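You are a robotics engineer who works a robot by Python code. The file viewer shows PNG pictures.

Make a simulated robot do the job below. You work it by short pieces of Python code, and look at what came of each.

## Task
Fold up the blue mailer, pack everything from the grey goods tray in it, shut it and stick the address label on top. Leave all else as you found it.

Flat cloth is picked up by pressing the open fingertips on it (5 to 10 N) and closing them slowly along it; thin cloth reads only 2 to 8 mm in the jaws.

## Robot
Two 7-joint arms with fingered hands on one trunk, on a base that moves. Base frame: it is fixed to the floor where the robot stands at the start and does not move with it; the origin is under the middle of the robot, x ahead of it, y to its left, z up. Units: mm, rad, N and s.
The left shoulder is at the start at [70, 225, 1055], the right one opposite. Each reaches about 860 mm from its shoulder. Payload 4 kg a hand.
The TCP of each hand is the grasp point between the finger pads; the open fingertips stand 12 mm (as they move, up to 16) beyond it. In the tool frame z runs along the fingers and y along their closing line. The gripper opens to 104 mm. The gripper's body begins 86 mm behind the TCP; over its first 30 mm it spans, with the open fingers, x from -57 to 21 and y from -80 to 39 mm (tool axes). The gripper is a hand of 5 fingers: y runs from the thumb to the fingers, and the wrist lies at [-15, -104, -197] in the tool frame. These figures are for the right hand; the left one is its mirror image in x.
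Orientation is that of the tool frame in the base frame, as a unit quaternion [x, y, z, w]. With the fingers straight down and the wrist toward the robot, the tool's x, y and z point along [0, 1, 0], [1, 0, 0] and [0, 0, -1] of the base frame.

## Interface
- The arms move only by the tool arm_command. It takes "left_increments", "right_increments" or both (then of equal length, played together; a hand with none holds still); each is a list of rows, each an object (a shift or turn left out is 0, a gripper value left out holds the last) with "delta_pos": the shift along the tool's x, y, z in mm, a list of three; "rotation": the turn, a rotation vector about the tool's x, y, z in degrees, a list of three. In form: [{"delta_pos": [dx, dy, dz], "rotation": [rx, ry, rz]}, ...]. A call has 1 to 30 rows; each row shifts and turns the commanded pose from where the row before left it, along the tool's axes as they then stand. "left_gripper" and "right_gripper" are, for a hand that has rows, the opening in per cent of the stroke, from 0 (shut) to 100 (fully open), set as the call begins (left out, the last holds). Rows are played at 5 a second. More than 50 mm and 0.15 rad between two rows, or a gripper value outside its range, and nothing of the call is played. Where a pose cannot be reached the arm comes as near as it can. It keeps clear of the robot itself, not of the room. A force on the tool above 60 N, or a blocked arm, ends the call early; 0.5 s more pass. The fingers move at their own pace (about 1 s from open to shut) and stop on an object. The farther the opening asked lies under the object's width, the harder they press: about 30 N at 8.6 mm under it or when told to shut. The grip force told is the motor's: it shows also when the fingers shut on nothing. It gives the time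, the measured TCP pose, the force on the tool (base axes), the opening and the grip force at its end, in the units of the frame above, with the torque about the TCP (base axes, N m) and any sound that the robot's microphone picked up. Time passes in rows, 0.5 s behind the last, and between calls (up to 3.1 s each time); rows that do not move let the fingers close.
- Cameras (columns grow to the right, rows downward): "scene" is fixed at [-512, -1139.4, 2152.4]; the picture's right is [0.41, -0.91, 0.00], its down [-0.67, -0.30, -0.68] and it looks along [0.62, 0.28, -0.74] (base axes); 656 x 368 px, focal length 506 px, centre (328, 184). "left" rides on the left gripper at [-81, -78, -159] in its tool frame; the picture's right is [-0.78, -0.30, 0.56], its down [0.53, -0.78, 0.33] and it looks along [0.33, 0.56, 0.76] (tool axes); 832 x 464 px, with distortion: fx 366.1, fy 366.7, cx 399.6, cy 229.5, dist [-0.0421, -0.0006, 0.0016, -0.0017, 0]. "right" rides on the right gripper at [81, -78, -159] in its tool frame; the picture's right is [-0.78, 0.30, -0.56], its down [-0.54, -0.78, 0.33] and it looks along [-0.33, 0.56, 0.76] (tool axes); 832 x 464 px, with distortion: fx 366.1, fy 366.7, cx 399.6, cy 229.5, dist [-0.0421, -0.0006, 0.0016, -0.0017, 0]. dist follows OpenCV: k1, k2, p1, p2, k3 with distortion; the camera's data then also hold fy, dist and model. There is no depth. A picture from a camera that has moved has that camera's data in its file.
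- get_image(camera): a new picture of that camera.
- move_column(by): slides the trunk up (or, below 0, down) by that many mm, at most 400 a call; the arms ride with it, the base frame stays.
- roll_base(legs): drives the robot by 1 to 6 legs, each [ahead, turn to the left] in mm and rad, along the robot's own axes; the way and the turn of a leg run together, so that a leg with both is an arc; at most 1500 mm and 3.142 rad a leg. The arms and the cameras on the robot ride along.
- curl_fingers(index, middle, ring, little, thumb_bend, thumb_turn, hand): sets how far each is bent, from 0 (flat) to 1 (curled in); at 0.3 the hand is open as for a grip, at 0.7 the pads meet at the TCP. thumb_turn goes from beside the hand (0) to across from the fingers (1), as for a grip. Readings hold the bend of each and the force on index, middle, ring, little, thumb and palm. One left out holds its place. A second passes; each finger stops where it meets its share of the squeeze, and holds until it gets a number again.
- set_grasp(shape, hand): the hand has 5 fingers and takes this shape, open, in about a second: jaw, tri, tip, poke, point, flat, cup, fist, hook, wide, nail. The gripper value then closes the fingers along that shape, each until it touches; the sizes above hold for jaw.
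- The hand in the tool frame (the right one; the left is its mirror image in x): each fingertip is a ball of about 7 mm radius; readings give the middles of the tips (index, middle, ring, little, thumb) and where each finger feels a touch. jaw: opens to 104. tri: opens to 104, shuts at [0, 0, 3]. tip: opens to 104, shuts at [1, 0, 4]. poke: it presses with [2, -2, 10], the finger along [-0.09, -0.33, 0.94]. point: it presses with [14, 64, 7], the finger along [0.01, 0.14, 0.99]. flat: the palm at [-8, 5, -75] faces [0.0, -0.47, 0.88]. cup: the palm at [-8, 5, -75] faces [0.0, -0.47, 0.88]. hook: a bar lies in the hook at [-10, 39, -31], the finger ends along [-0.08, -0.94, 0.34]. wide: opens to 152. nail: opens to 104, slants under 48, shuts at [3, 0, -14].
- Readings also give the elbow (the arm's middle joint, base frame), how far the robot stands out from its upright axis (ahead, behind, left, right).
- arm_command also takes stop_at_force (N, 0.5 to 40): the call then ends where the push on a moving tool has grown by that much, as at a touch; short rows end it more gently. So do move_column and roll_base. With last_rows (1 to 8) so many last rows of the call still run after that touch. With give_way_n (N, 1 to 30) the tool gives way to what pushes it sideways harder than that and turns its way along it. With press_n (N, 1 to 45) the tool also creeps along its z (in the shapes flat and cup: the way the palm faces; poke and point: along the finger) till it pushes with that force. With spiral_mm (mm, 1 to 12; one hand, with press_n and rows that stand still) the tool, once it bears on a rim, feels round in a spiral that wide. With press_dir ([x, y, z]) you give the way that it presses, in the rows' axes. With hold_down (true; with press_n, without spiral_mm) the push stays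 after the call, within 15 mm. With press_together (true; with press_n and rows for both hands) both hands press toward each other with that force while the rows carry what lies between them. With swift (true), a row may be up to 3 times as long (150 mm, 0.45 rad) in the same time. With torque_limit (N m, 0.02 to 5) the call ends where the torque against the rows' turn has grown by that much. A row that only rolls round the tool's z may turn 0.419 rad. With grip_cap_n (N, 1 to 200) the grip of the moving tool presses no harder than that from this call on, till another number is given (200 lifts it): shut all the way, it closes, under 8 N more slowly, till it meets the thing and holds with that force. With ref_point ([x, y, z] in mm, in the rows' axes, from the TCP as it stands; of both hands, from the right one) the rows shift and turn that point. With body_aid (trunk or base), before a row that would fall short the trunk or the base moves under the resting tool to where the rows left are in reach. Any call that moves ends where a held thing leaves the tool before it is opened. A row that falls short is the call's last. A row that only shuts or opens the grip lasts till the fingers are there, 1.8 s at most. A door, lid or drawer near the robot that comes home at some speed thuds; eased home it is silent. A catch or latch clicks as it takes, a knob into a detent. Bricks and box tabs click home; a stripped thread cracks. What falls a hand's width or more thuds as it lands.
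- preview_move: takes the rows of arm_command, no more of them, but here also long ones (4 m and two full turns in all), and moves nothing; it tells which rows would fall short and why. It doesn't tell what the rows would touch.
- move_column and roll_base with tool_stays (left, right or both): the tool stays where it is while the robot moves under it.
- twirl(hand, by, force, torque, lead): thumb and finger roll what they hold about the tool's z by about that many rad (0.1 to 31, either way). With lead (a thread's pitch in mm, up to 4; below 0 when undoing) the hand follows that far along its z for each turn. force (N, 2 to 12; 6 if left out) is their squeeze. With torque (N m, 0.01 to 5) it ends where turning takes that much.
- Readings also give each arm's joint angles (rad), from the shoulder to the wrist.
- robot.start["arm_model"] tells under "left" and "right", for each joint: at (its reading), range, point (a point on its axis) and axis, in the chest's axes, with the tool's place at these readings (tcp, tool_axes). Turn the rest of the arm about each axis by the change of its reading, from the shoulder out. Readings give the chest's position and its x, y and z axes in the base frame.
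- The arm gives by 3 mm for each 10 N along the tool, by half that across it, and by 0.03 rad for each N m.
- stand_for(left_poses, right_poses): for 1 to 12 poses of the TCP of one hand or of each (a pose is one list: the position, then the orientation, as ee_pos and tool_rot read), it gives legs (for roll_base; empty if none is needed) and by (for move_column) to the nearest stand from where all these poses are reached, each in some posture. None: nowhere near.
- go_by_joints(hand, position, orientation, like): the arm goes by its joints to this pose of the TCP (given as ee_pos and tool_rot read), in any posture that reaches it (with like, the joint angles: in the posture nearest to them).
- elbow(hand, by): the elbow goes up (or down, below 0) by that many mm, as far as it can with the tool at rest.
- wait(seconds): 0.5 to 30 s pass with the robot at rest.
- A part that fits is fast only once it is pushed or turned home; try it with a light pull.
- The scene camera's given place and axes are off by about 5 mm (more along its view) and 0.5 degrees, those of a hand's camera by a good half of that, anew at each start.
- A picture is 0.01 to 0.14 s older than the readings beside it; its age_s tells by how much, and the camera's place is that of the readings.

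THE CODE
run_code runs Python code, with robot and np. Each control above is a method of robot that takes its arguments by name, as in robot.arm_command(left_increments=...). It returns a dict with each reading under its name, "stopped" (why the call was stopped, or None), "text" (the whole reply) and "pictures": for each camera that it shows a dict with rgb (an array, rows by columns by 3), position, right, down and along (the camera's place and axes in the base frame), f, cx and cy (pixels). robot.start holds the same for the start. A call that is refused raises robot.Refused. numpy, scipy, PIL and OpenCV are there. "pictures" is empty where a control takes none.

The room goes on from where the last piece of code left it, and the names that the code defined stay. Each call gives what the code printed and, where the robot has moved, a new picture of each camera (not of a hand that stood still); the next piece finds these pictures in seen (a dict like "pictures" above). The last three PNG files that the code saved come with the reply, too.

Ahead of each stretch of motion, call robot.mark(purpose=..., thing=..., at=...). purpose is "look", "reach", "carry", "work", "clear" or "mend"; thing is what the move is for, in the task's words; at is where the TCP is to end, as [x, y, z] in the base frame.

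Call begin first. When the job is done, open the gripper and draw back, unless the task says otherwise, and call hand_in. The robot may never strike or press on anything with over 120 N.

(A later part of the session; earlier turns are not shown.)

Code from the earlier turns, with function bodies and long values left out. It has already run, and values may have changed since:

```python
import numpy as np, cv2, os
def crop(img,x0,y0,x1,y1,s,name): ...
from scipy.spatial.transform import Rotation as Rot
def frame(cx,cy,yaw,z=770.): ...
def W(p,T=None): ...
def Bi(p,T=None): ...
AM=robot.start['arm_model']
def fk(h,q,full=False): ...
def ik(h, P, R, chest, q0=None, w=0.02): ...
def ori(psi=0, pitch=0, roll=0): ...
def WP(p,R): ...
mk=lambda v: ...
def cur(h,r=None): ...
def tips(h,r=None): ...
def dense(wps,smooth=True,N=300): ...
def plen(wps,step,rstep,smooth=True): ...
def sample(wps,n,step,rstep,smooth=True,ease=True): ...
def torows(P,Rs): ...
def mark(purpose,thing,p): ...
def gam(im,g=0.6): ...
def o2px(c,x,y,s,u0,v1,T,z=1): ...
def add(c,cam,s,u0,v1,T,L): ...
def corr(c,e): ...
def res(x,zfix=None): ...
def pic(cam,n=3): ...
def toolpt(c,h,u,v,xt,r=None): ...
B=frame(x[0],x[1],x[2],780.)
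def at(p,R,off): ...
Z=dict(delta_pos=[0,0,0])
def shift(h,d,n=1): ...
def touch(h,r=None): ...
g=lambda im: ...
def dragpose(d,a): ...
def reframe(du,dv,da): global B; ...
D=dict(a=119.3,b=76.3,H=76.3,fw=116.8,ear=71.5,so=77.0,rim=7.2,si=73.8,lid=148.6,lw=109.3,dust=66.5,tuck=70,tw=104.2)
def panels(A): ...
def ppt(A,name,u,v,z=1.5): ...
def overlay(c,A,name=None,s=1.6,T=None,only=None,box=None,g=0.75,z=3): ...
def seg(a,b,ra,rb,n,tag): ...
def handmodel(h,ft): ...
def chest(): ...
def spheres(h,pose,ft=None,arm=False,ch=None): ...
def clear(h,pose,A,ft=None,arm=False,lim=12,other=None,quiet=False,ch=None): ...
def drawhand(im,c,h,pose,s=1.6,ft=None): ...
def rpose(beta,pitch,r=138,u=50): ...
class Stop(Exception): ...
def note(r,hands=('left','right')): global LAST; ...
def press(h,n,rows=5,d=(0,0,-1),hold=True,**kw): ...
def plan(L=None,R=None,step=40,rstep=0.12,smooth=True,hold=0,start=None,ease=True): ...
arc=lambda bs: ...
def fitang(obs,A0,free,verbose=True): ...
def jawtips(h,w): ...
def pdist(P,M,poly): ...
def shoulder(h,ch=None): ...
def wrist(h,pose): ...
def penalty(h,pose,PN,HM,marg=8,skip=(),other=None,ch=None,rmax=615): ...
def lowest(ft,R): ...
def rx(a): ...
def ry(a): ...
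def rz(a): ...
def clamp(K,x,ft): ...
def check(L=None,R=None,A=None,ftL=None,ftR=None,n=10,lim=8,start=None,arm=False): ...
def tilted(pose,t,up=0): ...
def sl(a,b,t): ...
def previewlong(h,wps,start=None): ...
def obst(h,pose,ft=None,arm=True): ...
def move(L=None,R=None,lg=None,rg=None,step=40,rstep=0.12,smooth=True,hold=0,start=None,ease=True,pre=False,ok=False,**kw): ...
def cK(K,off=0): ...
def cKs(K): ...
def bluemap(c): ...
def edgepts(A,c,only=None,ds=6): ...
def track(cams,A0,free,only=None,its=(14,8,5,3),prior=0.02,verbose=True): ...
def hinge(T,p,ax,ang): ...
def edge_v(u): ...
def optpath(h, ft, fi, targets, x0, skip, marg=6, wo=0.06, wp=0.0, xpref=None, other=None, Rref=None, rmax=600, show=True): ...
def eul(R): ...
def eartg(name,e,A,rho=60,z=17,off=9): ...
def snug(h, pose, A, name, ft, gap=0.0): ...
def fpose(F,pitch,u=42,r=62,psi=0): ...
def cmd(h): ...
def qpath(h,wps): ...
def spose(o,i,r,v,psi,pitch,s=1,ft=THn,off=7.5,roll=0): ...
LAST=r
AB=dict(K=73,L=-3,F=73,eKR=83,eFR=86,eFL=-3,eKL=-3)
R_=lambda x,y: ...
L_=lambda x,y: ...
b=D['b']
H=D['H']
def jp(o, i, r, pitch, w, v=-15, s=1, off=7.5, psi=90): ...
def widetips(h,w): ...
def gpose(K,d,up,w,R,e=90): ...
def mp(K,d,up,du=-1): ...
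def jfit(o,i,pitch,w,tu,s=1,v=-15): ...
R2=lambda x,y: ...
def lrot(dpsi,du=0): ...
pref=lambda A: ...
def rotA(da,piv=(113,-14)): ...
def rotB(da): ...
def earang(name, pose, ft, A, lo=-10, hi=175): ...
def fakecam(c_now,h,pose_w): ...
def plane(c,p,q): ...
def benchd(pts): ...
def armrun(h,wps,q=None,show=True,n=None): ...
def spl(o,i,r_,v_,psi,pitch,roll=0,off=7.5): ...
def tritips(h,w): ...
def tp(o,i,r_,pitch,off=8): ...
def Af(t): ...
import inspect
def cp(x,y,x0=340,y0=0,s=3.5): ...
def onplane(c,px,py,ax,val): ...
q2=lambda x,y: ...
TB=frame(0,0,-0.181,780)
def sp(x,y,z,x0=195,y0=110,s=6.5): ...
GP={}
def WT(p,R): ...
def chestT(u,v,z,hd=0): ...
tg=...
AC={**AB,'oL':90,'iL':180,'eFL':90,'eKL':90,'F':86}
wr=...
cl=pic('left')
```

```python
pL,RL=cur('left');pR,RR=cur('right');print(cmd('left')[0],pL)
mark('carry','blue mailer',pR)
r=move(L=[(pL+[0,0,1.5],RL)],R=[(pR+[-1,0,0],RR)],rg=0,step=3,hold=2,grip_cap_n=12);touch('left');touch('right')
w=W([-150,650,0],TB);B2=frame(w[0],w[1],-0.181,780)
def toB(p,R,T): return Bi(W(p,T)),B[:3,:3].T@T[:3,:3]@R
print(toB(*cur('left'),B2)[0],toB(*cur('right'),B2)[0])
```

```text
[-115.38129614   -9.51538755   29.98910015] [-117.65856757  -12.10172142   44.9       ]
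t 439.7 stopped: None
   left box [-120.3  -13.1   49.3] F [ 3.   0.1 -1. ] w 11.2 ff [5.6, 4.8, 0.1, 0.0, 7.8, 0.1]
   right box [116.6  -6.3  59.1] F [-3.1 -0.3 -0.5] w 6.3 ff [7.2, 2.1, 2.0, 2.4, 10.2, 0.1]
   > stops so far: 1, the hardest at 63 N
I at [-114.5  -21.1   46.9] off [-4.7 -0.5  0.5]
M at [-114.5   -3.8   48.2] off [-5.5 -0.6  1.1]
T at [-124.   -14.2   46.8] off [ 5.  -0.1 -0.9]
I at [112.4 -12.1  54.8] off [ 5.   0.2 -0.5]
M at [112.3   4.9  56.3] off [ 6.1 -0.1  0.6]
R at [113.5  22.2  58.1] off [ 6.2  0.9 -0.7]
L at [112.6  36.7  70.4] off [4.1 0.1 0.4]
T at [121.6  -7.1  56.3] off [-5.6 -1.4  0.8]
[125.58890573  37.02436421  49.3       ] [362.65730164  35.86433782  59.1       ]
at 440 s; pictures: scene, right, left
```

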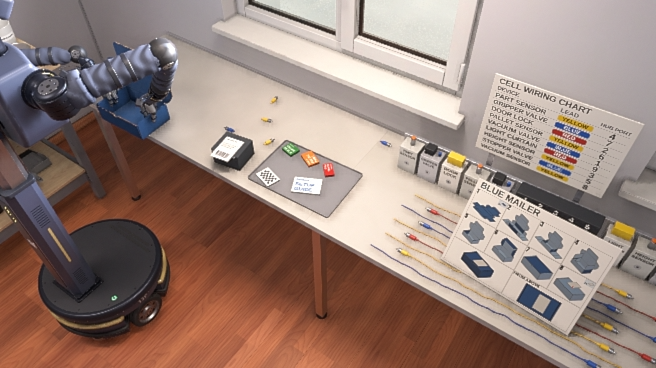

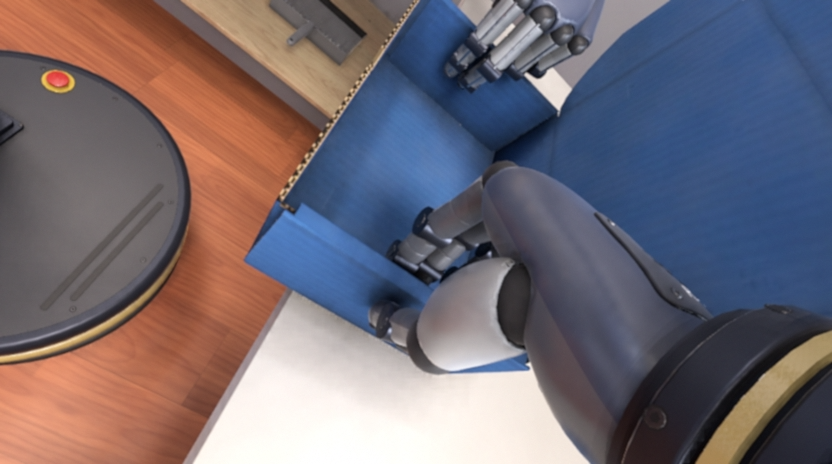

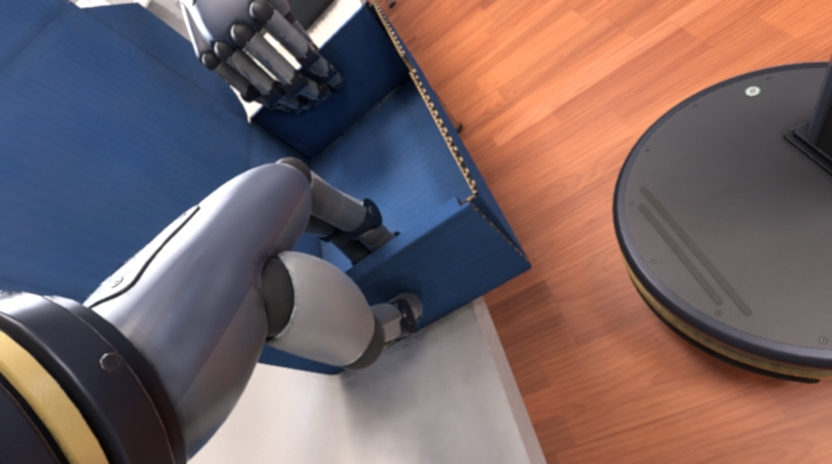

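```python
pL,RL=cur('left');pR,RR=cur('right')
def lerpT(t):
    c=(1-t)*B[:3,3]+t*B2[:3,3];y0=np.arctan2(B[1,1],B[0,1]);return frame(c[0],c[1],(1-t)*y0+t*(-0.181),780)
WL=[toB(pL+[0.7,0,dz],RL,lerpT(t)) for t,dz in((0.15,1),(0.5,1),(0.88,0.5),(1,-3.5))]
WR=[toB(pR+[0,0,dz],RR,lerpT(t)) for t,dz in((0.15,3.5),(0.5,4),(0.88,3),(1,-0.5))]
st={'left':(pL,RL),'right':(pR,RR)}
if move(L=WL,R=WR,step=20,start=st,pre=True):
    mark('carry','blue mailer',WR[-1][0])
    r=move(L=WL,R=WR,step=20,start=st,hold=1);touch('left');touch('right')
```

```text
13 rows: ['every row is in reach']
t 443.6 stopped: None
   left box [126.6  33.9  46.1] F [-2.1  0.9  7.6] w 8.6 ff [5.6, 4.4, 0.1, 0.1, 11.7, 0.1]
   right box [362.8  34.2  60.8] F [ 1.2  0.8 -0.8] w 5.5 ff [6.1, 1.4, 2.0, 1.2, 11.8, 0.0]
   > stops so far: 1, the hardest at 63 N
I at [131.7  25.8  43.7] off [-5.2  0.4  1. ]
M at [132.4  40.6  44.7] off [-5.6 -1.3  0.2]
T at [122.5  31.9  43. ] off [ 5.2 -0.1 -0.6]
I at [358.6  27.8  57.2] off [3.8 0.5 0.1]
M at [358.5  45.4  57.3] off [ 4.7 -0.6  0. ]
R at [359.7  62.5  60.6] off [5.2 0.4 0.2]
L at [360.8  76.8  72.1] off [ 6.   0.2 -0.1]
T at [368.3  33.7  57.7] off [-5.2  0.1  0.4]
at 444 s; pictures: scene, right, left
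```

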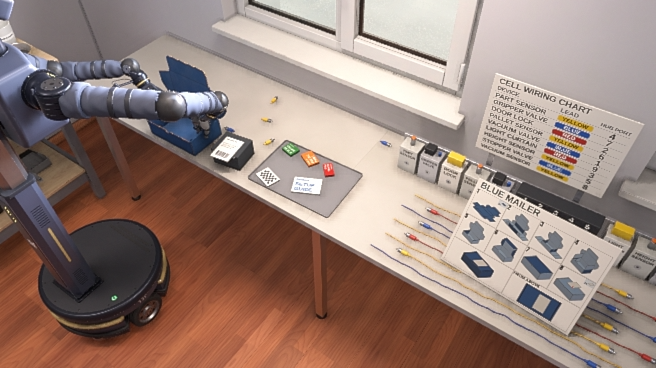

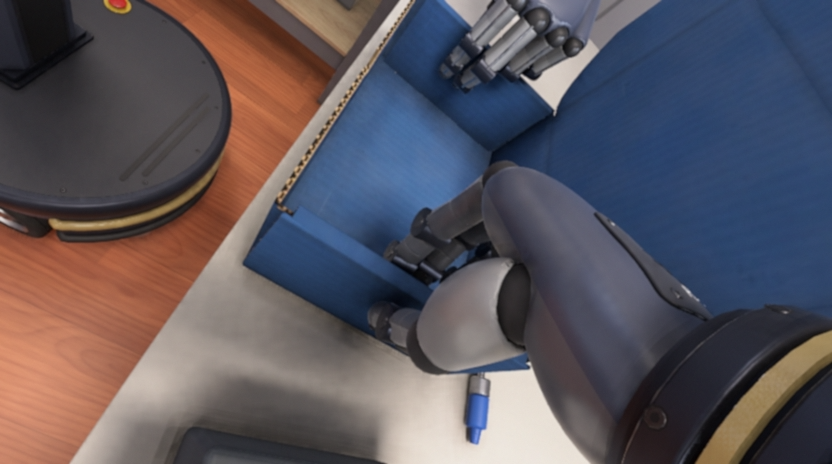

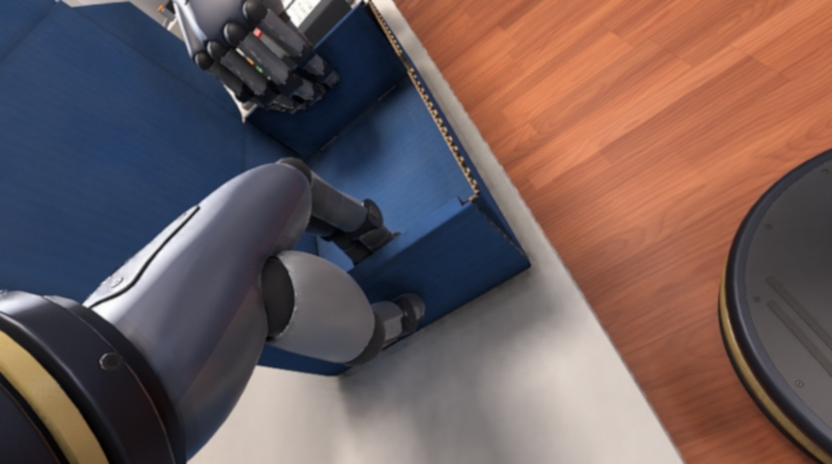

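```python
Bold=B.copy();B=B2.copy();TABLE_V=-95
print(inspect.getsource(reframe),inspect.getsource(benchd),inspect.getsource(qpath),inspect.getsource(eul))
print(cur('left')[0],eul(cur('left')[1]),cur('right')[0],eul(cur('right')[1]))
cl=pic('left');cr=pic('right')
overlay(cl,AC,'l.png',s=1.5,z=3);overlay(cr,AC,'r.png',s=1.5)
print(LAST['left_joint angles'],LAST['right_joint angles'],chest())
```

```text
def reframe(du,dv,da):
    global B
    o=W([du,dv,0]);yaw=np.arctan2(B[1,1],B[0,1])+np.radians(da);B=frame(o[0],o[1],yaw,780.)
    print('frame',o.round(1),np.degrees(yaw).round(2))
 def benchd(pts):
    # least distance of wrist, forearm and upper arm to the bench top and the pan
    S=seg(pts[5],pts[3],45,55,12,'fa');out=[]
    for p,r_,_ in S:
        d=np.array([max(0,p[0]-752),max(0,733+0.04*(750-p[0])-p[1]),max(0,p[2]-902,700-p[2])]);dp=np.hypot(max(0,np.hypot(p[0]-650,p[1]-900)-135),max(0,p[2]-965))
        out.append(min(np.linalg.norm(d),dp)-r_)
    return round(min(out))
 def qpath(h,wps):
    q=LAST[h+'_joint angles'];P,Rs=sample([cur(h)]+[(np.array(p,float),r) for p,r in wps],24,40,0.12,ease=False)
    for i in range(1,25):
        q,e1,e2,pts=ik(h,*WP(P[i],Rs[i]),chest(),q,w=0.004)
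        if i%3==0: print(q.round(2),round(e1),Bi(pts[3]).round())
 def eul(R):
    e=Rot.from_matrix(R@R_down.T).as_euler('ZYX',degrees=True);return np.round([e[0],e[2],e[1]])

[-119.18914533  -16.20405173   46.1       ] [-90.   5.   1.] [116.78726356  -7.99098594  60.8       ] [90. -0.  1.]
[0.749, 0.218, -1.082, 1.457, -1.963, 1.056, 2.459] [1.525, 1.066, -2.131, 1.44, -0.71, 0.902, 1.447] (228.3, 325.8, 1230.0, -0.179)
at 444 s; pictures: l.png, r.png
```

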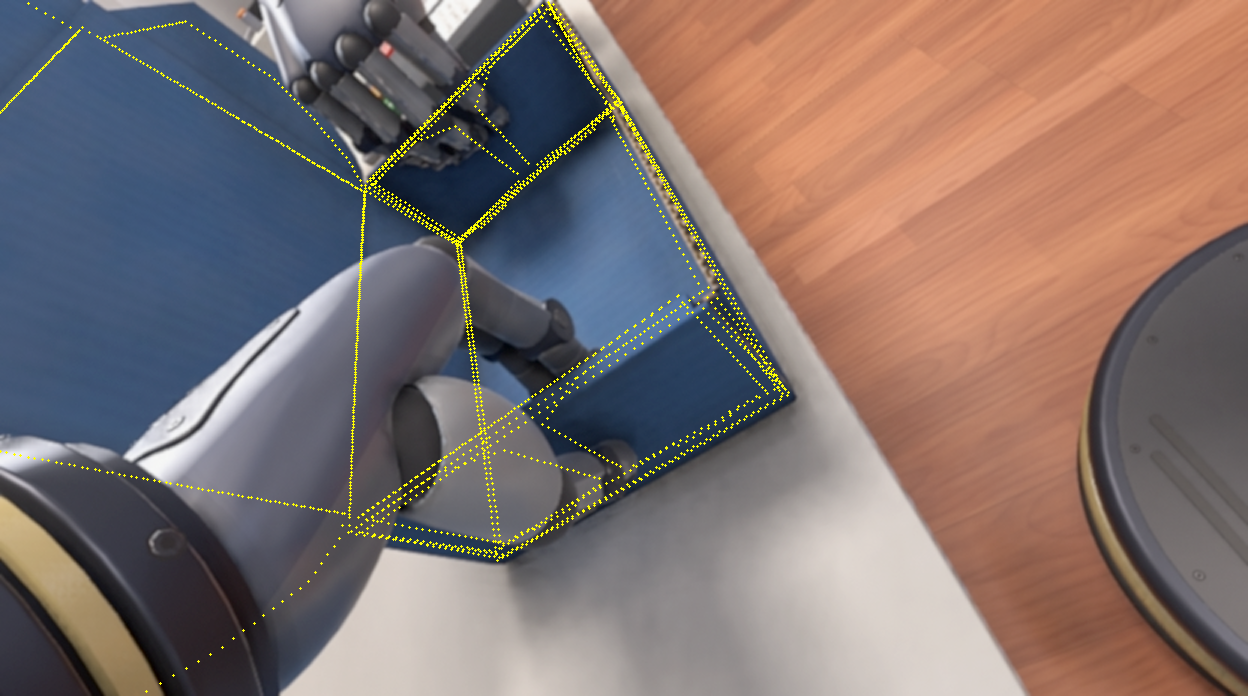

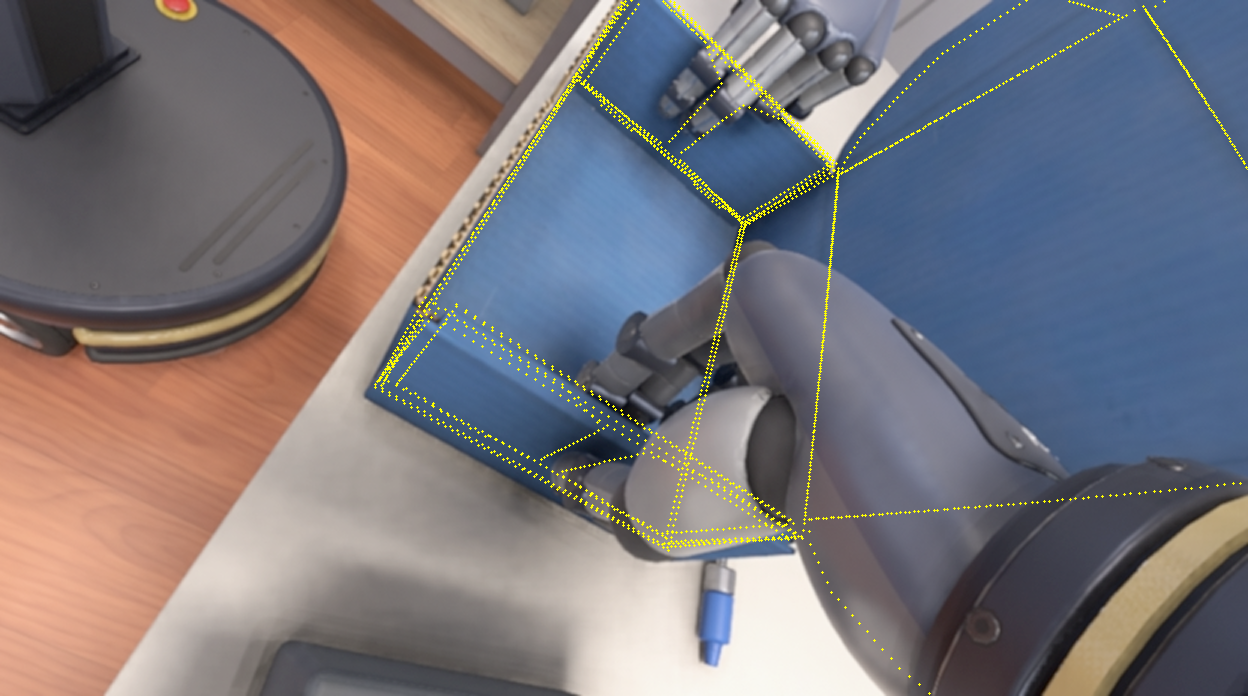

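```python
def chestB(u,v,z,hd=0):
    w=W([u,v,0]);return (w[0],w[1],z,-0.181+hd)
def qrun(h,wps,ch,q,n=None,every=3,w=0.004):
    P,Rs=sample([(np.array(p,float),r) for p,r in wps],n or 4*len(wps),40,0.12,ease=False)
    for i in range(len(P)):
        q,e1,e2,pts=ik(h,*WP(P[i],Rs[i]),ch,q,w=w)
        if i%every==0 or i==len(P)-1: print(' ',P[i].round(),q.round(2),round(e1),round(e2),'elb',Bi(pts[3]).round(),'wr',Bi(pts[5]).round())
    return q
def fo(s,phi,tilt): return ori(-s*phi,0,s*(90-tilt))
print(fo(1,0,30).round(2),fo(-1,50,30).round(2))
print(AM['left']['range'])
chF=chestB(0,-455,1200)
print('left flipped');q=qrun('left',[([-250,-110,200],ori(-90,5)),([-240,20,200],fo(-1,10,45)),([-160,81,180],fo(-1,0,30)),([-140,42,180],fo(-1,45,30)),([-108,30,180],fo(-1,60,30)),([-108,-26,122],fo(-1,60,30))],chF,[0.489,0.883,-0.878,1.841,-1.618,1.002,2.147])
print('left normal');q=qrun('left',[([-240,20,200],fo(-1,10,45)),([-160,81,180],fo(-1,0,30)),([-140,42,180],fo(-1,45,30)),([-108,30,180],fo(-1,60,30)),([-108,-26,122],fo(-1,60,30))],chF,[0.5,0.8,-0.9,1.8,0.5,-0.8,0])
```

```text
[[-0.5   0.   -0.87]
 [ 0.    1.    0.  ]
 [ 0.87  0.   -0.5 ]] [[-0.32 -0.77  0.56]
 [-0.38  0.64  0.66]
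 [-0.87  0.   -0.5 ]]
[[-1.15192, 2.96706], [-0.40143, 2.56563], [-2.56563, 2.56563], [0.03491, 2.51327], [-2.86234, 2.86234], [-2.00713, 2.00713], [-3.00197, 3.00197]]
left flipped
  [-250. -110.  200.] [ 0.85  1.5  -0.94  2.2  -1.04  1.1   2.09] 0 0 elb [-553. -347.  402.] wr [-371.  -95.  387.]
  [-250. -100.  200.] [-0.02  1.69 -0.24  2.19 -0.8   0.77  2.18] 0 0 elb [-553. -365.  454.] wr [-398. -110.  367.]
  [-248.  -75.  200.] [-0.25  1.97 -0.27  2.18 -0.04  0.42  1.81] 0 0 elb [-531. -336.  536.] wr [-409. -120.  348.]
  [-246.  -37.  200.] [-0.34  1.98 -0.23  2.19  0.49  0.22  1.67] 0 0 elb [-529. -324.  534.] wr [-403. -122.  335.]
  [-241.    9.  200.] [-0.55  1.77  0.12  2.2   0.93 -0.16  1.53] 0 0 elb [-548. -333.  466.] wr [-378. -113.  329.]
  [-162.   80.  180.] [-1.15  2.13  0.65  1.97 -0.21 -0.06  3.  ] 5 10 elb [-498. -210.  481.] wr [-319.  -26.  306.]
  [-149.   64.  180.] [-1.15  2.16  0.63  2.22 -0.02 -0.61  3.  ] 6 10 elb [-492. -201.  484.] wr [-266.  -87.  305.]
  [-133.   39.  180.] [-1.15  2.32  0.73  2.36  0.35 -1.06  3.  ] 13 21 elb [-457. -164.  502.] wr [-200. -120.  333.]
  [-108.  -26.  122.] [-1.15  2.49  0.69  2.39  0.61 -1.05  3.  ] 25 41 elb [-416. -133.  516.] wr [-171. -136.  324.]
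left normal
  [-240.   20.  200.] [ 0.29  1.46 -0.56  2.21  1.1  -0.46  1.3 ] 0 0 elb [-552. -355.  380.] wr [-370. -109.  329.]
  [-177.   70.  184.] [ 0.49  1.12 -0.7   1.98  1.33 -0.5   0.96] 0 0 elb [-517. -299.  291.] wr [-340.  -44.  286.]
  [-154.   79.  180.] [ 0.34  0.98 -0.55  2.    1.12 -0.52  1.12] 0 0 elb [-492. -304.  243.] wr [-317.  -49.  266.]
  [-150.   67.  180.] [ 0.07  0.68 -0.25  2.18  0.58 -0.8   1.4 ] 0 0 elb [-430. -347.  163.] wr [-276.  -97.  266.]
  [-145.   51.  180.] [-0.04  0.43 -0.23  2.33  0.15 -1.01  1.55] 0 0 elb [-360. -378.  118.] wr [-228. -139.  266.]
  [-129.   38.  180.] [-0.06  0.26 -0.4   2.38 -0.33 -1.19  1.76] 0 0 elb [-302. -387.   99.] wr [-162. -166.  266.]
  [-108.   10.  163.] [-0.14  0.15 -0.58  2.36 -0.72 -1.27  1.92] 0 0 elb [-263. -415.   93.] wr [-107. -196.  249.]
  [-108.  -26.  122.] [-0.32  0.2  -0.61  2.34 -0.85 -1.13  2.07] 0 0 elb [-278. -470.  105.] wr [-107. -233.  208.]
at 444 s; pictures: none, as the robot has not moved
```

```python
rb=Bi([*LAST['robot x, y, heading'][:2],780]);print(rb,LAST['robot x, y, heading'])
def rf(a,l,z): return [rb[0]-l,rb[1]+a,z]
pL,RL=cur('left');pR,RR=cur('right')
WL=[(pL+[0,0,35],RL),(pL+[-3,-3,68],RL),(pL+[-60,-30,105],ori(-80,5)),(rf(340,240,200),fo(-1,15,55))]
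WR=[(pR+[0,0,30],RR),(pR+[3,-2,60],RR),(pR+[35,-15,100],ori(70)),(rf(440,400,200),ori(-5))]
print(WL[-1][0],WR[-1][0])
qL=qrun('left',[cur('left')]+WL,chest(),LAST['left_joint angles'],every=4)
qR=qrun('right',[cur('right')]+WR,chest(),LAST['right_joint angles'],every=4)
print(armrun('left',WL,show=False))
check(L=WL,R=WR,A={**AC,'L':8},ftL=tritips('left',28),ftR=jawtips('right',28),n=16,lim=6)
move(L=WL,R=WR,pre=True,step=36)
chF=chestB(0,-480,1180)
for k,(p,R) in tg.items():
    if k.startswith('box'): continue
    q,e1,e2,pts=ik('right',*WT(p,R),chF,qR,w=0.02);print('  ',k,q.round(2),round(e1),round(e2))
```

```text
[-212.73466169 -486.62826068    0.        ] [226.0, 327.4, -0.179]
[np.float64(-452.73466169246944), np.float64(-146.62826068487317), 200] [np.float64(-612.7346616924694), np.float64(-46.62826068487317), 200]
  [-119.  -16.   46.] [ 0.83  0.26 -1.2   1.46 -1.89  0.97  2.5 ] 0 0 elb [-503. -171.  237.] wr [-242.   -4.  233.]
  [-179.  -46.  151.] [ 0.64  0.33 -0.79  1.91 -2.12  1.38  2.79] 0 0 elb [-529. -214.  204.] wr [-301.  -52.  338.]
  [-262.  -81.  173.] [ 0.24  0.28 -0.31  2.24 -2.27  1.59  2.95] 0 0 elb [-522. -321.  145.] wr [-399. -118.  345.]
  [-338. -111.  188.] [-0.    0.06  0.14  2.45 -2.34  1.79  3.  ] 0 0 elb [-459. -396.  121.] wr [-476. -185.  349.]
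  [-403. -135.  197.] [ 0.02 -0.19  0.59  2.51 -2.33  2.01  3.  ] 5 4 elb [-385. -391.  124.] wr [-540. -232.  342.]
  [-453. -147.  200.] [ 0.08 -0.34  0.98  2.51 -2.28  2.01  3.  ] 13 11 elb [-342. -378.  136.] wr [-577. -282.  314.]
  [117.  -8.  61.] [ 1.28  1.11 -1.76  1.44 -0.92  1.    1.56] 0 0 elb [ 300. -257.  399.] wr [220.   9. 258.]
  [149. -26. 166.] [ 0.98  1.41 -1.17  1.76 -1.16  0.99  2.14] 0 0 elb [ 336. -349.  416.] wr [251. -55. 363.]
  [ -6. -40. 190.] [ 0.26  0.37 -0.    2.27 -2.42  1.82  3.  ] 0 0 elb [ 134. -316.  158.] wr [  65. -117.  387.]
  [-208.  -44.  197.] [ 0.24 -0.19 -0.25  2.2  -2.86  1.81  3.  ] 8 22 elb [ -55. -317.  142.] wr [ -87. -113.  374.]
  [-411.  -46.  199.] [ 0.2  -0.4  -0.49  1.85 -2.86  1.33  3.  ] 16 49 elb [-124. -338.  159.] wr [-231.  -99.  326.]
  [-613.  -47.  200.] [ 0.47 -0.4  -0.86  1.18 -2.37  0.41  3.  ] 30 76 elb [-130. -269.  190.] wr [-379.  -88.  233.]
91
1 left [-119.  -16.   80.] Mtip/rL:4 Mtip/iL:5 Itip/rL:6 Itip/iL:6
12 left [-397. -132.  196.] I/other:-15 M/other:-7 Itip/other:3
12 right [-388.  -46.  199.] T/other:-15 Ttip/other:4
13 left [-415. -138.  198.] M/other:-22 I/other:-14 R/other:-12 palm/other:-8 cam/other:-2 L/other:4
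13 right [-452.  -46.  200.] T/other:-22 wrist/other:-6 palm/other:4
14 left [-430. -142.  199.] palm/other:-1 R/other:1 M/other:4 wrist/other:5 L/other:5
14 right [-511.  -47.  200.] wrist/other:-1 T/other:-0
28 rows: ['left hand would fall short: row 19, 20, 21, 22, 23, 25, 26, 27, 28 (row 19: joint 4, 7 at its end (1 is at the shoulder); short by 6.0 mm and 0.035 rad; the last pose is in reach with the trunk moved by 100.0 mm; with body_aid the robot looks for a place from which the rows are in reach)', 'right hand would fall short: row 14, 15, 16, 17, 18, 19, 20, 21, 22, 23, 24, 25, 26, 27, 28 (row 14: joint 5, 7 at its end (1 is at the shoulder); short by 37.0 mm and 0.052 rad; no clear posture reaches the last pose from here; with body_aid the robot looks for a place from which the rows are in reach)']
   green [ 0.52  0.34  0.15  1.3  -2.83  1.23  3.  ] 0 0
   orange [ 0.6   0.4   0.3   1.1  -2.86  1.15  3.  ] 1 5
   red [ 0.71  0.5   0.47  0.82 -2.86  1.01  3.  ] 5 19
   checker [ 0.07  0.21  0.47  1.91 -2.86  1.42  3.  ] 0 1
   guide [ 0.42  1.03 -0.24  0.98 -1.56  1.1   2.11] 0 0
at 444 s; pictures: scene
```

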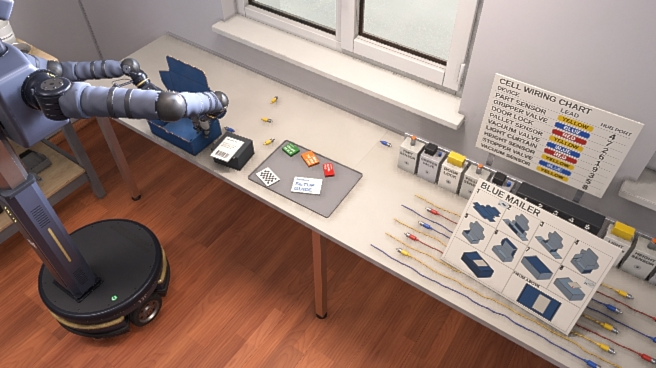

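```python
WL=[(pL+[0,0,35],RL),(pL+[-3,-3,66],RL),(pL+[-60,-25,88],ori(-90,5)),(rf(385,200,135),ori(-90,8))]
WR=[(pR+[0,0,28],RR),(pR+[2,-3,55],RR),(pR+[15,-15,80],ori(80)),(rf(450,-370,160),ori(60))]
qL=qrun('left',[cur('left')]+WL,chest(),LAST['left_joint angles'],every=5)
qR=qrun('right',[cur('right')]+WR,chest(),LAST['right_joint angles'],every=5)
bd=armrun('left',WL,show=False);print(bd)
check(L=WL,R=WR,A={**AC,'L':8},ftL=tritips('left',28),ftR=jawtips('right',28),n=16,lim=6)
move(L=WL,R=WR,pre=True,step=36)
```

```text
[-119.  -16.   46.] [ 0.83  0.26 -1.2   1.46 -1.89  0.97  2.5 ] 0 0 elb [-503. -171.  237.] wr [-242.   -4.  233.]
  [-143.  -28.  127.] [ 0.89  0.34 -1.11  1.68 -1.87  1.13  2.65] 0 0 elb [-531. -164.  257.] wr [-264.  -14.  314.]
  [-231.  -57.  135.] [ 0.88  0.64 -1.12  1.91 -1.73  1.07  2.6 ] 0 0 elb [-620. -198.  281.] wr [-354.  -42.  320.]
  [-321.  -82.  135.] [ 1.03  0.99 -1.35  2.03 -1.44  0.86  2.39] 0 0 elb [-702. -244.  352.] wr [-448.  -67.  318.]
  [-413. -102.  135.] [ 0.9   1.25 -1.24  2.04 -1.2   0.9   2.05] 0 0 elb [-744. -315.  379.] wr [-544.  -87.  316.]
  [117.  -8.  61.] [ 1.28  1.11 -1.76  1.44 -0.92  1.    1.56] 0 0 elb [ 300. -257.  399.] wr [220.   9. 258.]
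  [119. -11. 117.] [ 1.07  1.18 -1.32  1.54 -1.1   1.18  1.74] 0 0 elb [ 311. -285.  386.] wr [223.   5. 315.]
  [132. -23. 141.] [ 1.02  1.3  -1.24  1.66 -1.12  1.1   1.9 ] 0 0 elb [ 326. -319.  400.] wr [238. -27. 338.]
  [145. -31. 154.] [ 0.95  1.39 -1.17  1.75 -1.14  1.01  2.06] 0 0 elb [ 334. -345.  412.] wr [248. -53. 351.]
  [157. -37. 160.] [ 0.86  1.47 -1.09  1.82 -1.18  0.91  2.22] 0 0 elb [ 340. -368.  423.] wr [255. -76. 357.]
81
1 left [-119.  -16.   64.] Mtip/iL:5 Itip/iL:6
2 left [-119.  -16.   84.] Mtip/rL:5 Mtip/iL:5
11 rows: ['every row is in reach']
at 444 s; pictures: scene
```

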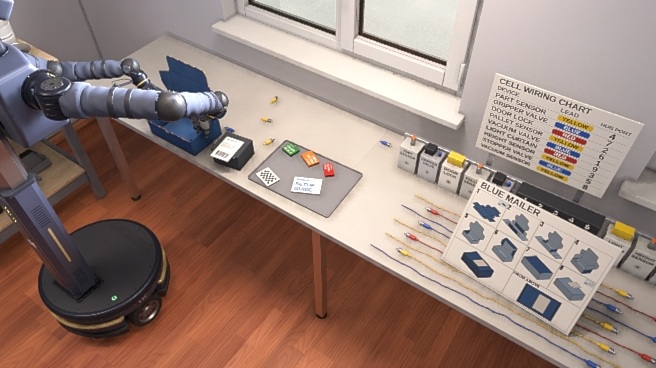

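```python
def move(L=None,R=None,lg=None,rg=None,step=40,rstep=0.12,smooth=True,hold=0,start=None,ease=True,pre=False,ok=False,lead=0,**kw):
    a=plan(L,R,step,rstep,smooth,hold,start,ease);a={h:[Z]*lead+v for h,v in a.items()};n=len(list(a.values())[0])
    if pre:
        t=robot.preview_move(**{h:v[:30] for h,v in a.items()})['text'].split('\n');t=[l for l in t if 'fingertips at' not in l]
        print(n,'rows:',t);return 'every row is in reach' in t[0]
    for k in range(0,n,30):
        b={h:v[k:k+30] for h,v in a.items()}
        if k==0:
            if lg is not None: b['left_gripper']=lg
            if rg is not None: b['right_gripper']=rg
        r=note(robot.arm_command(**b,**kw))
        if r['stopped'] or 'out of reach' in r['text']:
            if ok: break
            raise Stop(r['stopped'] or 'out of reach')
    return r
mark('clear','blue mailer',WR[-1][0])
r=move(L=WL,R=WR,lg=30,rg=30,step=30,lead=2,grip_cap_n=200)
for h in('left','right'): print(h,LAST[h+'_joint angles'],'elbow',Bi(LAST[h+'_elbow']).round())
print(LAST['stands out'],chest())
```

```text
t 449.7 stopped: None
   left box [-414.1 -102.6  140.4] F [-0.4 -0.1 -0.8] w 32.5 ff [0.1, 0.0, 0.0, 0.0, 0.1, 0.1]
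   right box [159.5 -35.3 157.8] F [ 0.1  0.  -0.4] w 29.2 ff [0.0, 0.1, 0.0, 0.0, 0.1, 0.0]
   > stops so far: 1, the hardest at 63 N
left [0.442, 1.127, -0.658, 2.051, -1.365, 1.127, 2.14] elbow [-730. -336.  316.]
right [1.843, 1.464, -2.157, 1.805, -1.051, 0.824, 2.135] elbow [ 338. -357.  452.]
[515.0, 270.0, 597.0, 615.0] (230.1, 325.6, 1229.7, -0.179)
at 450 s; pictures: scene, right, left
```

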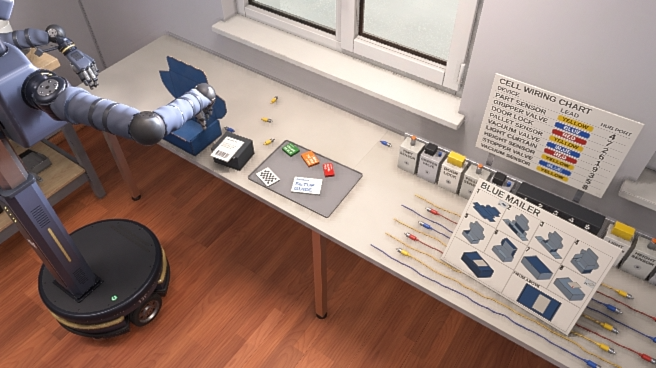

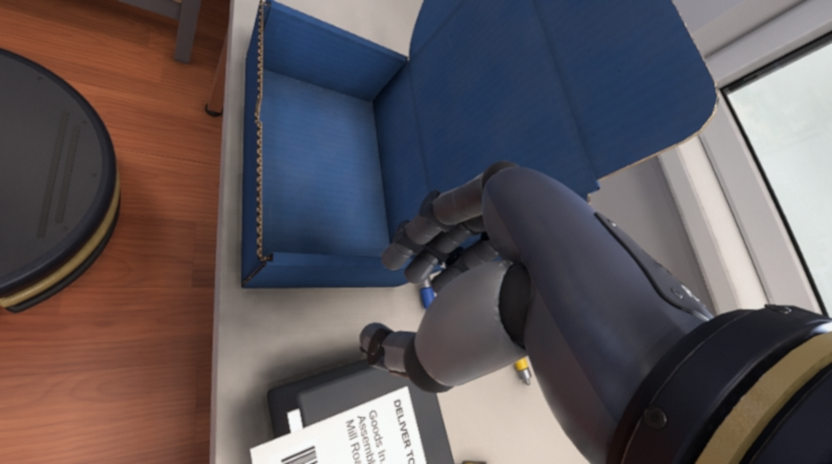

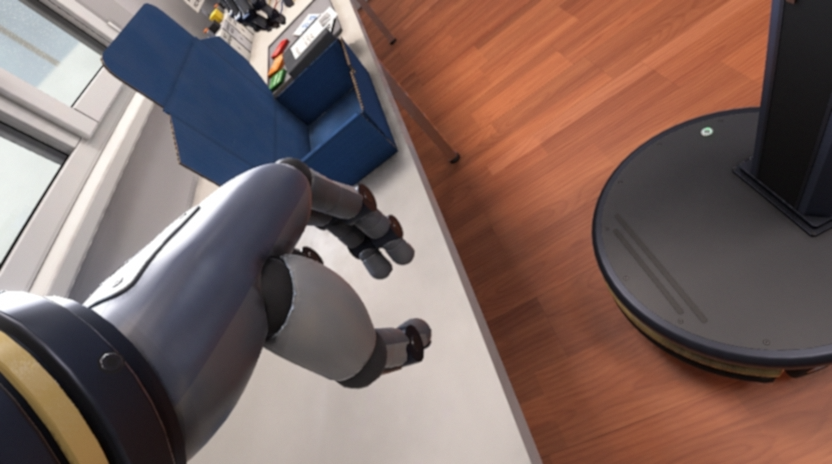

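```python
cl=pic('left');cr=pic('right');l0=b+H;l1=l0+D['lid']
obs=[(cr,('L',109.3,l1,1.5),(599,188)),(cl,('L',-109.3,l1,1.5),(164,108)),(cl,('dL',-175.8,l1-30.5,1.5),(179,163)),(cr,('oR',119.3,-76.8,0),(243,287)),(cl,('oL',-119.3,-76.8,0),(397,149)),(cr,('L',-109.3,l0,3),(408,60))]
A1=fitang(obs,{**AC,'du':0,'dv':0,'da':0,'dL':0},['L','du','dv','da','K'])
overlay(cr,A1,'r.png',s=1.4);overlay(cl,A1,'l.png',s=2.5,box=(60,0,460,260))
def armsph(h):
    P,r,tg=spheres(h,cur(h));q=np.array(LAST[h+'_joint angles']);p,R_,pts=fk(h,q,True);ch=chest()
    pts=Bi(pts@Rot.from_euler('z',ch[3]).as_matrix().T+np.array(ch[:3]))
    S=seg(pts[5],pts[3],48,60,9,'fa')+seg(pts[3],pts[1],62,62,6,'ua')
    return np.r_[P,[s[0] for s in S]],np.r_[r,[s[1] for s in S]],tg+[s[2] for s in S]
def simbase(legs,A):
    P,r,tg=armsph('left');P2,r2,t2=armsph('right');P=np.r_[P,P2];r=np.r_[r,r2];tg=['L'+t for t in tg]+['R'+t for t in t2]
    rb=Bi([*LAST['robot x, y, heading'][:2],780]);rel=P-rb;x,y,th=rb[0],rb[1],0;best=(999,);pn=panels(A)
    for d,a in legs:
        n=int(max(abs(d)/10,abs(a)/0.04,1))
        for i in range(n):
            th+=a/n/2;x+=-np.sin(th)*d/n;y+=np.cos(th)*d/n;th+=a/n/2
            Q=rel@Rot.from_euler('z',th).as_matrix().T+[x,y,0]
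            for k in('L','T','dL','dR','F','rL','rR'):
                dd=pdist(Q,*pn[k])-r;j=dd.argmin()
                if dd[j]<best[0]: best=(round(dd[j]),k,tg[j],round(x),round(y),round(th,2))
    print(legs,'end',round(x),round(y),round(th,2),'min',best)
for legs in ([[0,-1.54],[213,0],[0,1.54]],[[-80,0],[0,-1.57],[126,0],[136,1.57]],[[-140,0],[0,-1.3],[70,0],[200,1.3]],[[-200,0],[0,-1.2],[325,1.2]],[[-150,0],[0,-1.5],[60,0],[240,1.5]],[[-210,0],[0,-1.55],[338,1.55]]): simbase(legs,A1)
```

```text
{'L': 0.4, 'du': 2.6, 'dv': -1.8, 'da': 0.3, 'K': 89.6} res [ 0.4 -1.4  0.2  2.   1.2 -1.2 -0.3  0.1 -0.1  0.6 -0.9  2.9]
[[0, -1.54], [213, 0], [0, 1.54]] end 0 -480 0.0 min (-36, 'T', 'Lua', 0, -480, -1.26)
[[-80, 0], [0, -1.57], [126, 0], [136, 1.57]] end 0 -480 -0.0 min (37, 'T', 'Lua', -59, -562, -1.25)
[[-140, 0], [0, -1.3], [70, 0], [200, 1.3]] end -33 -460 -0.0 min (48, 'rL', 'LTtip', -43, -515, -0.37)
[[-200, 0], [0, -1.2], [325, 1.2]] end -40 -434 0.0 min (51, 'F', 'LTtip', -63, -543, -0.41)
[[-150, 0], [0, -1.5], [60, 0], [240, 1.5]] end -4 -473 0.0 min (49, 'F', 'LTtip', -11, -518, -0.28)
[[-210, 0], [0, -1.55], [338, 1.55]] end 1 -479 -0.0 min (54, 'F', 'LTtip', -8, -540, -0.29)
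at 450 s; pictures: r.png, l.png
```

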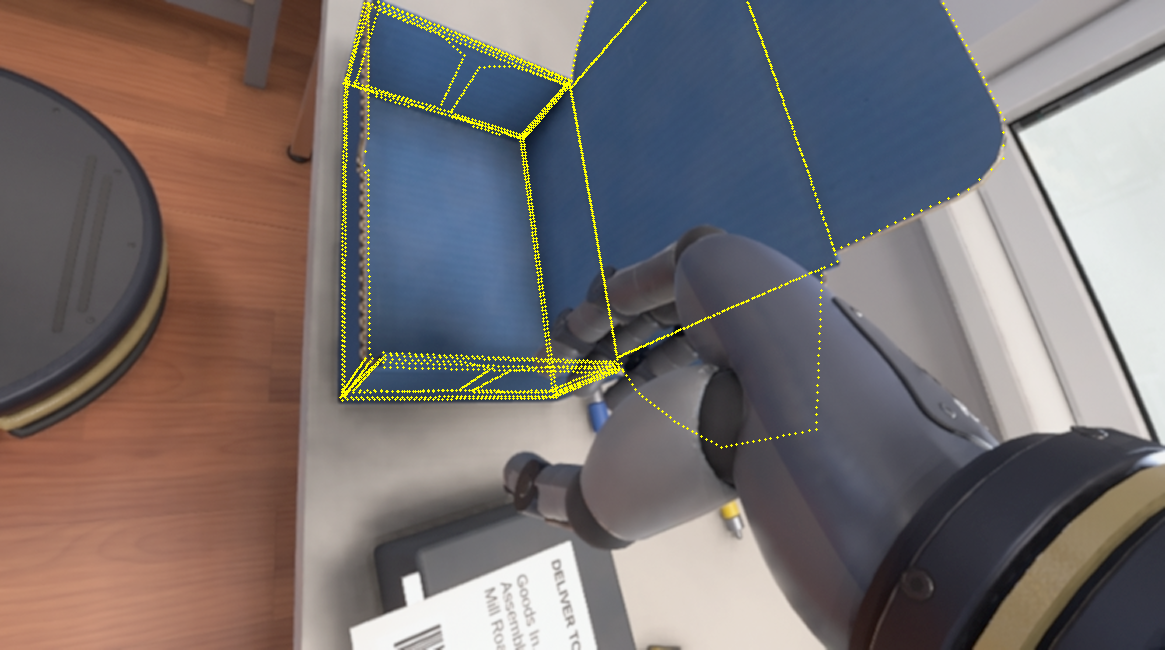

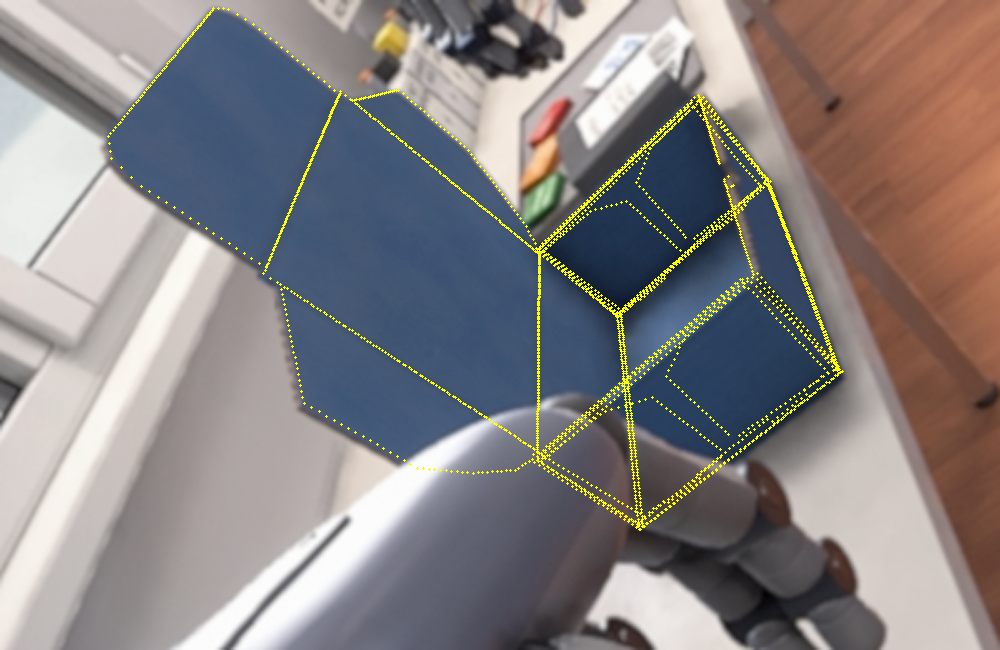

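```python
reframe(2.6,-1.8,0.3);AC={**AC,'K':89.6,'L':0.4}
legs=[[-100,0],[0,-1.55],[112,0],[165,1.55]];simbase(legs,AC)
mark('reach','goods in the grey tray',cur('right')[0]+[215,5,0])
r=note(robot.roll_base(legs=legs));print(LAST['robot x, y, heading'],Bi([*LAST['robot x, y, heading'][:2],780]),chest())
```

```text
frame [664.1  28.3 780. ] -10.07
[[-100, 0], [0, -1.55], [112, 0], [165, 1.55]] end -2 -475 -0.0 min (46, 'T', 'Lwrist', -16, -529, -0.53)
t 459.3 stopped: None
   left box [-203.1  -85.5  140.3] F [ 0.4  0.5 -0.1] w 32.5 ff [0.0, 0.0, 0.1, 0.1, 0.0, 0.0]
   right box [369.4 -15.  158.9] F [ 0.   1.  -0.1] w 29.2 ff [0.0, 0.0, 0.1, 0.1, 0.0, 0.0]
   > stops so far: 1, the hardest at 63 N
[207.7, 109.3, -0.162] [ 6.94763212e-02 -4.63575127e+02  0.00000000e+00] (205.8, 108.4, 1229.2, -0.162)
at 459 s; pictures: scene, right, left
```

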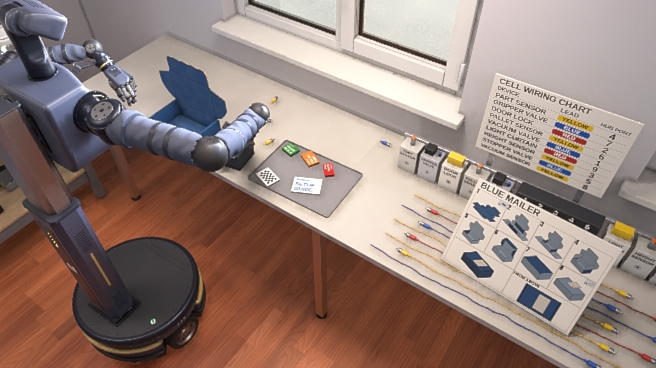

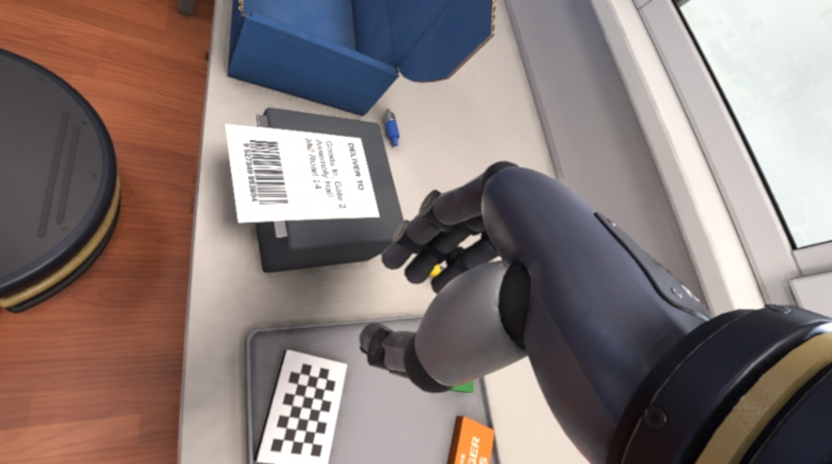

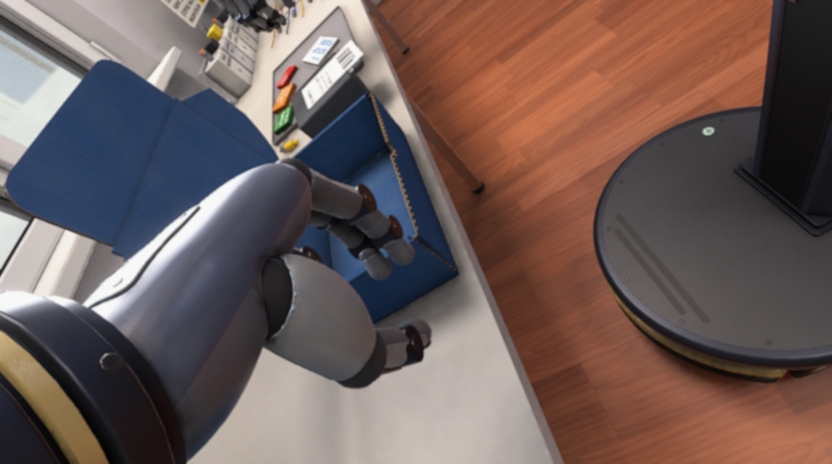

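```python
C1r=pic('right',6);C1l=pic('left',6)
overlay(C1r,AC,'r.png',s=3,box=(160,0,520,290));overlay(C1l,AC,'l.png',s=2.2,box=(0,40,480,330))
crop(C1r['rgb'],230,310,520,464,4,'s.png')
def TtoB(p): return Bi(W(p,TB))
for k,P in GP.items(): print(k,TtoB(P.mean(0)).round())
def jpath(h,q1,n=10):
    q0=np.array(LAST[h+'_joint angles']);ch=chest();Rc=Rot.from_euler('z',ch[3]).as_matrix();out=[]
    for t in np.linspace(0,1,n+1):
        p,R_=fk(h,q0+(q1-q0)*t);p=Bi(Rc@p+np.array(ch[:3]));R_=B[:3,:3].T@Rc@R_;out.append((p,R_));print('  ',p.round(),eul(R_))
    return out
pg=TtoB(GP['guide'].mean(0))
for psi in (28,10):
  q,e1,e2,pts=ik('right',*WP(pg+[-40,-30,130],ori(psi)),chest(),[0.9,0.93,-1.29,1.39,0.72,-0.74,0.86]);print(psi,q.round(2),e1,e2)
_=jpath('right',q)
```

```text
green [408. 158.  14.]
orange [502. 158.  14.]
red [595. 149.  14.]
checker [424.  -5.   6.]
guide [571.  42.   6.]
28 [-0.13  1.39 -0.01  1.47  1.83 -0.89 -0.75] 0.0372845210096452 0.009164052862009537
10 [ 0.5   1.61 -0.9   1.62  1.74 -0.54 -0.24] 0.002181182395900268 0.0061703924839200406
   [367. -15. 160.] [61.  0.  0.]
   [343.  14. 183.] [59. 14. -2.]
   [341.  47. 207.] [53. 25. -5.]
   [359.  79. 227.] [44. 32. -8.]
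   [394. 104. 237.] [33. 36. -9.]
   [439. 117. 234.] [22. 36. -9.]
   [483. 115. 219.] [ 14.  33. -10.]
   [518. 100. 196.] [ 8. 26. -9.]
   [539.  75. 170.] [ 5. 17. -8.]
   [543.  43. 149.] [ 6.  8. -5.]
   [531.  12. 136.] [10. -0. -0.]
at 459 s; pictures: r.png, l.png, s.png
```

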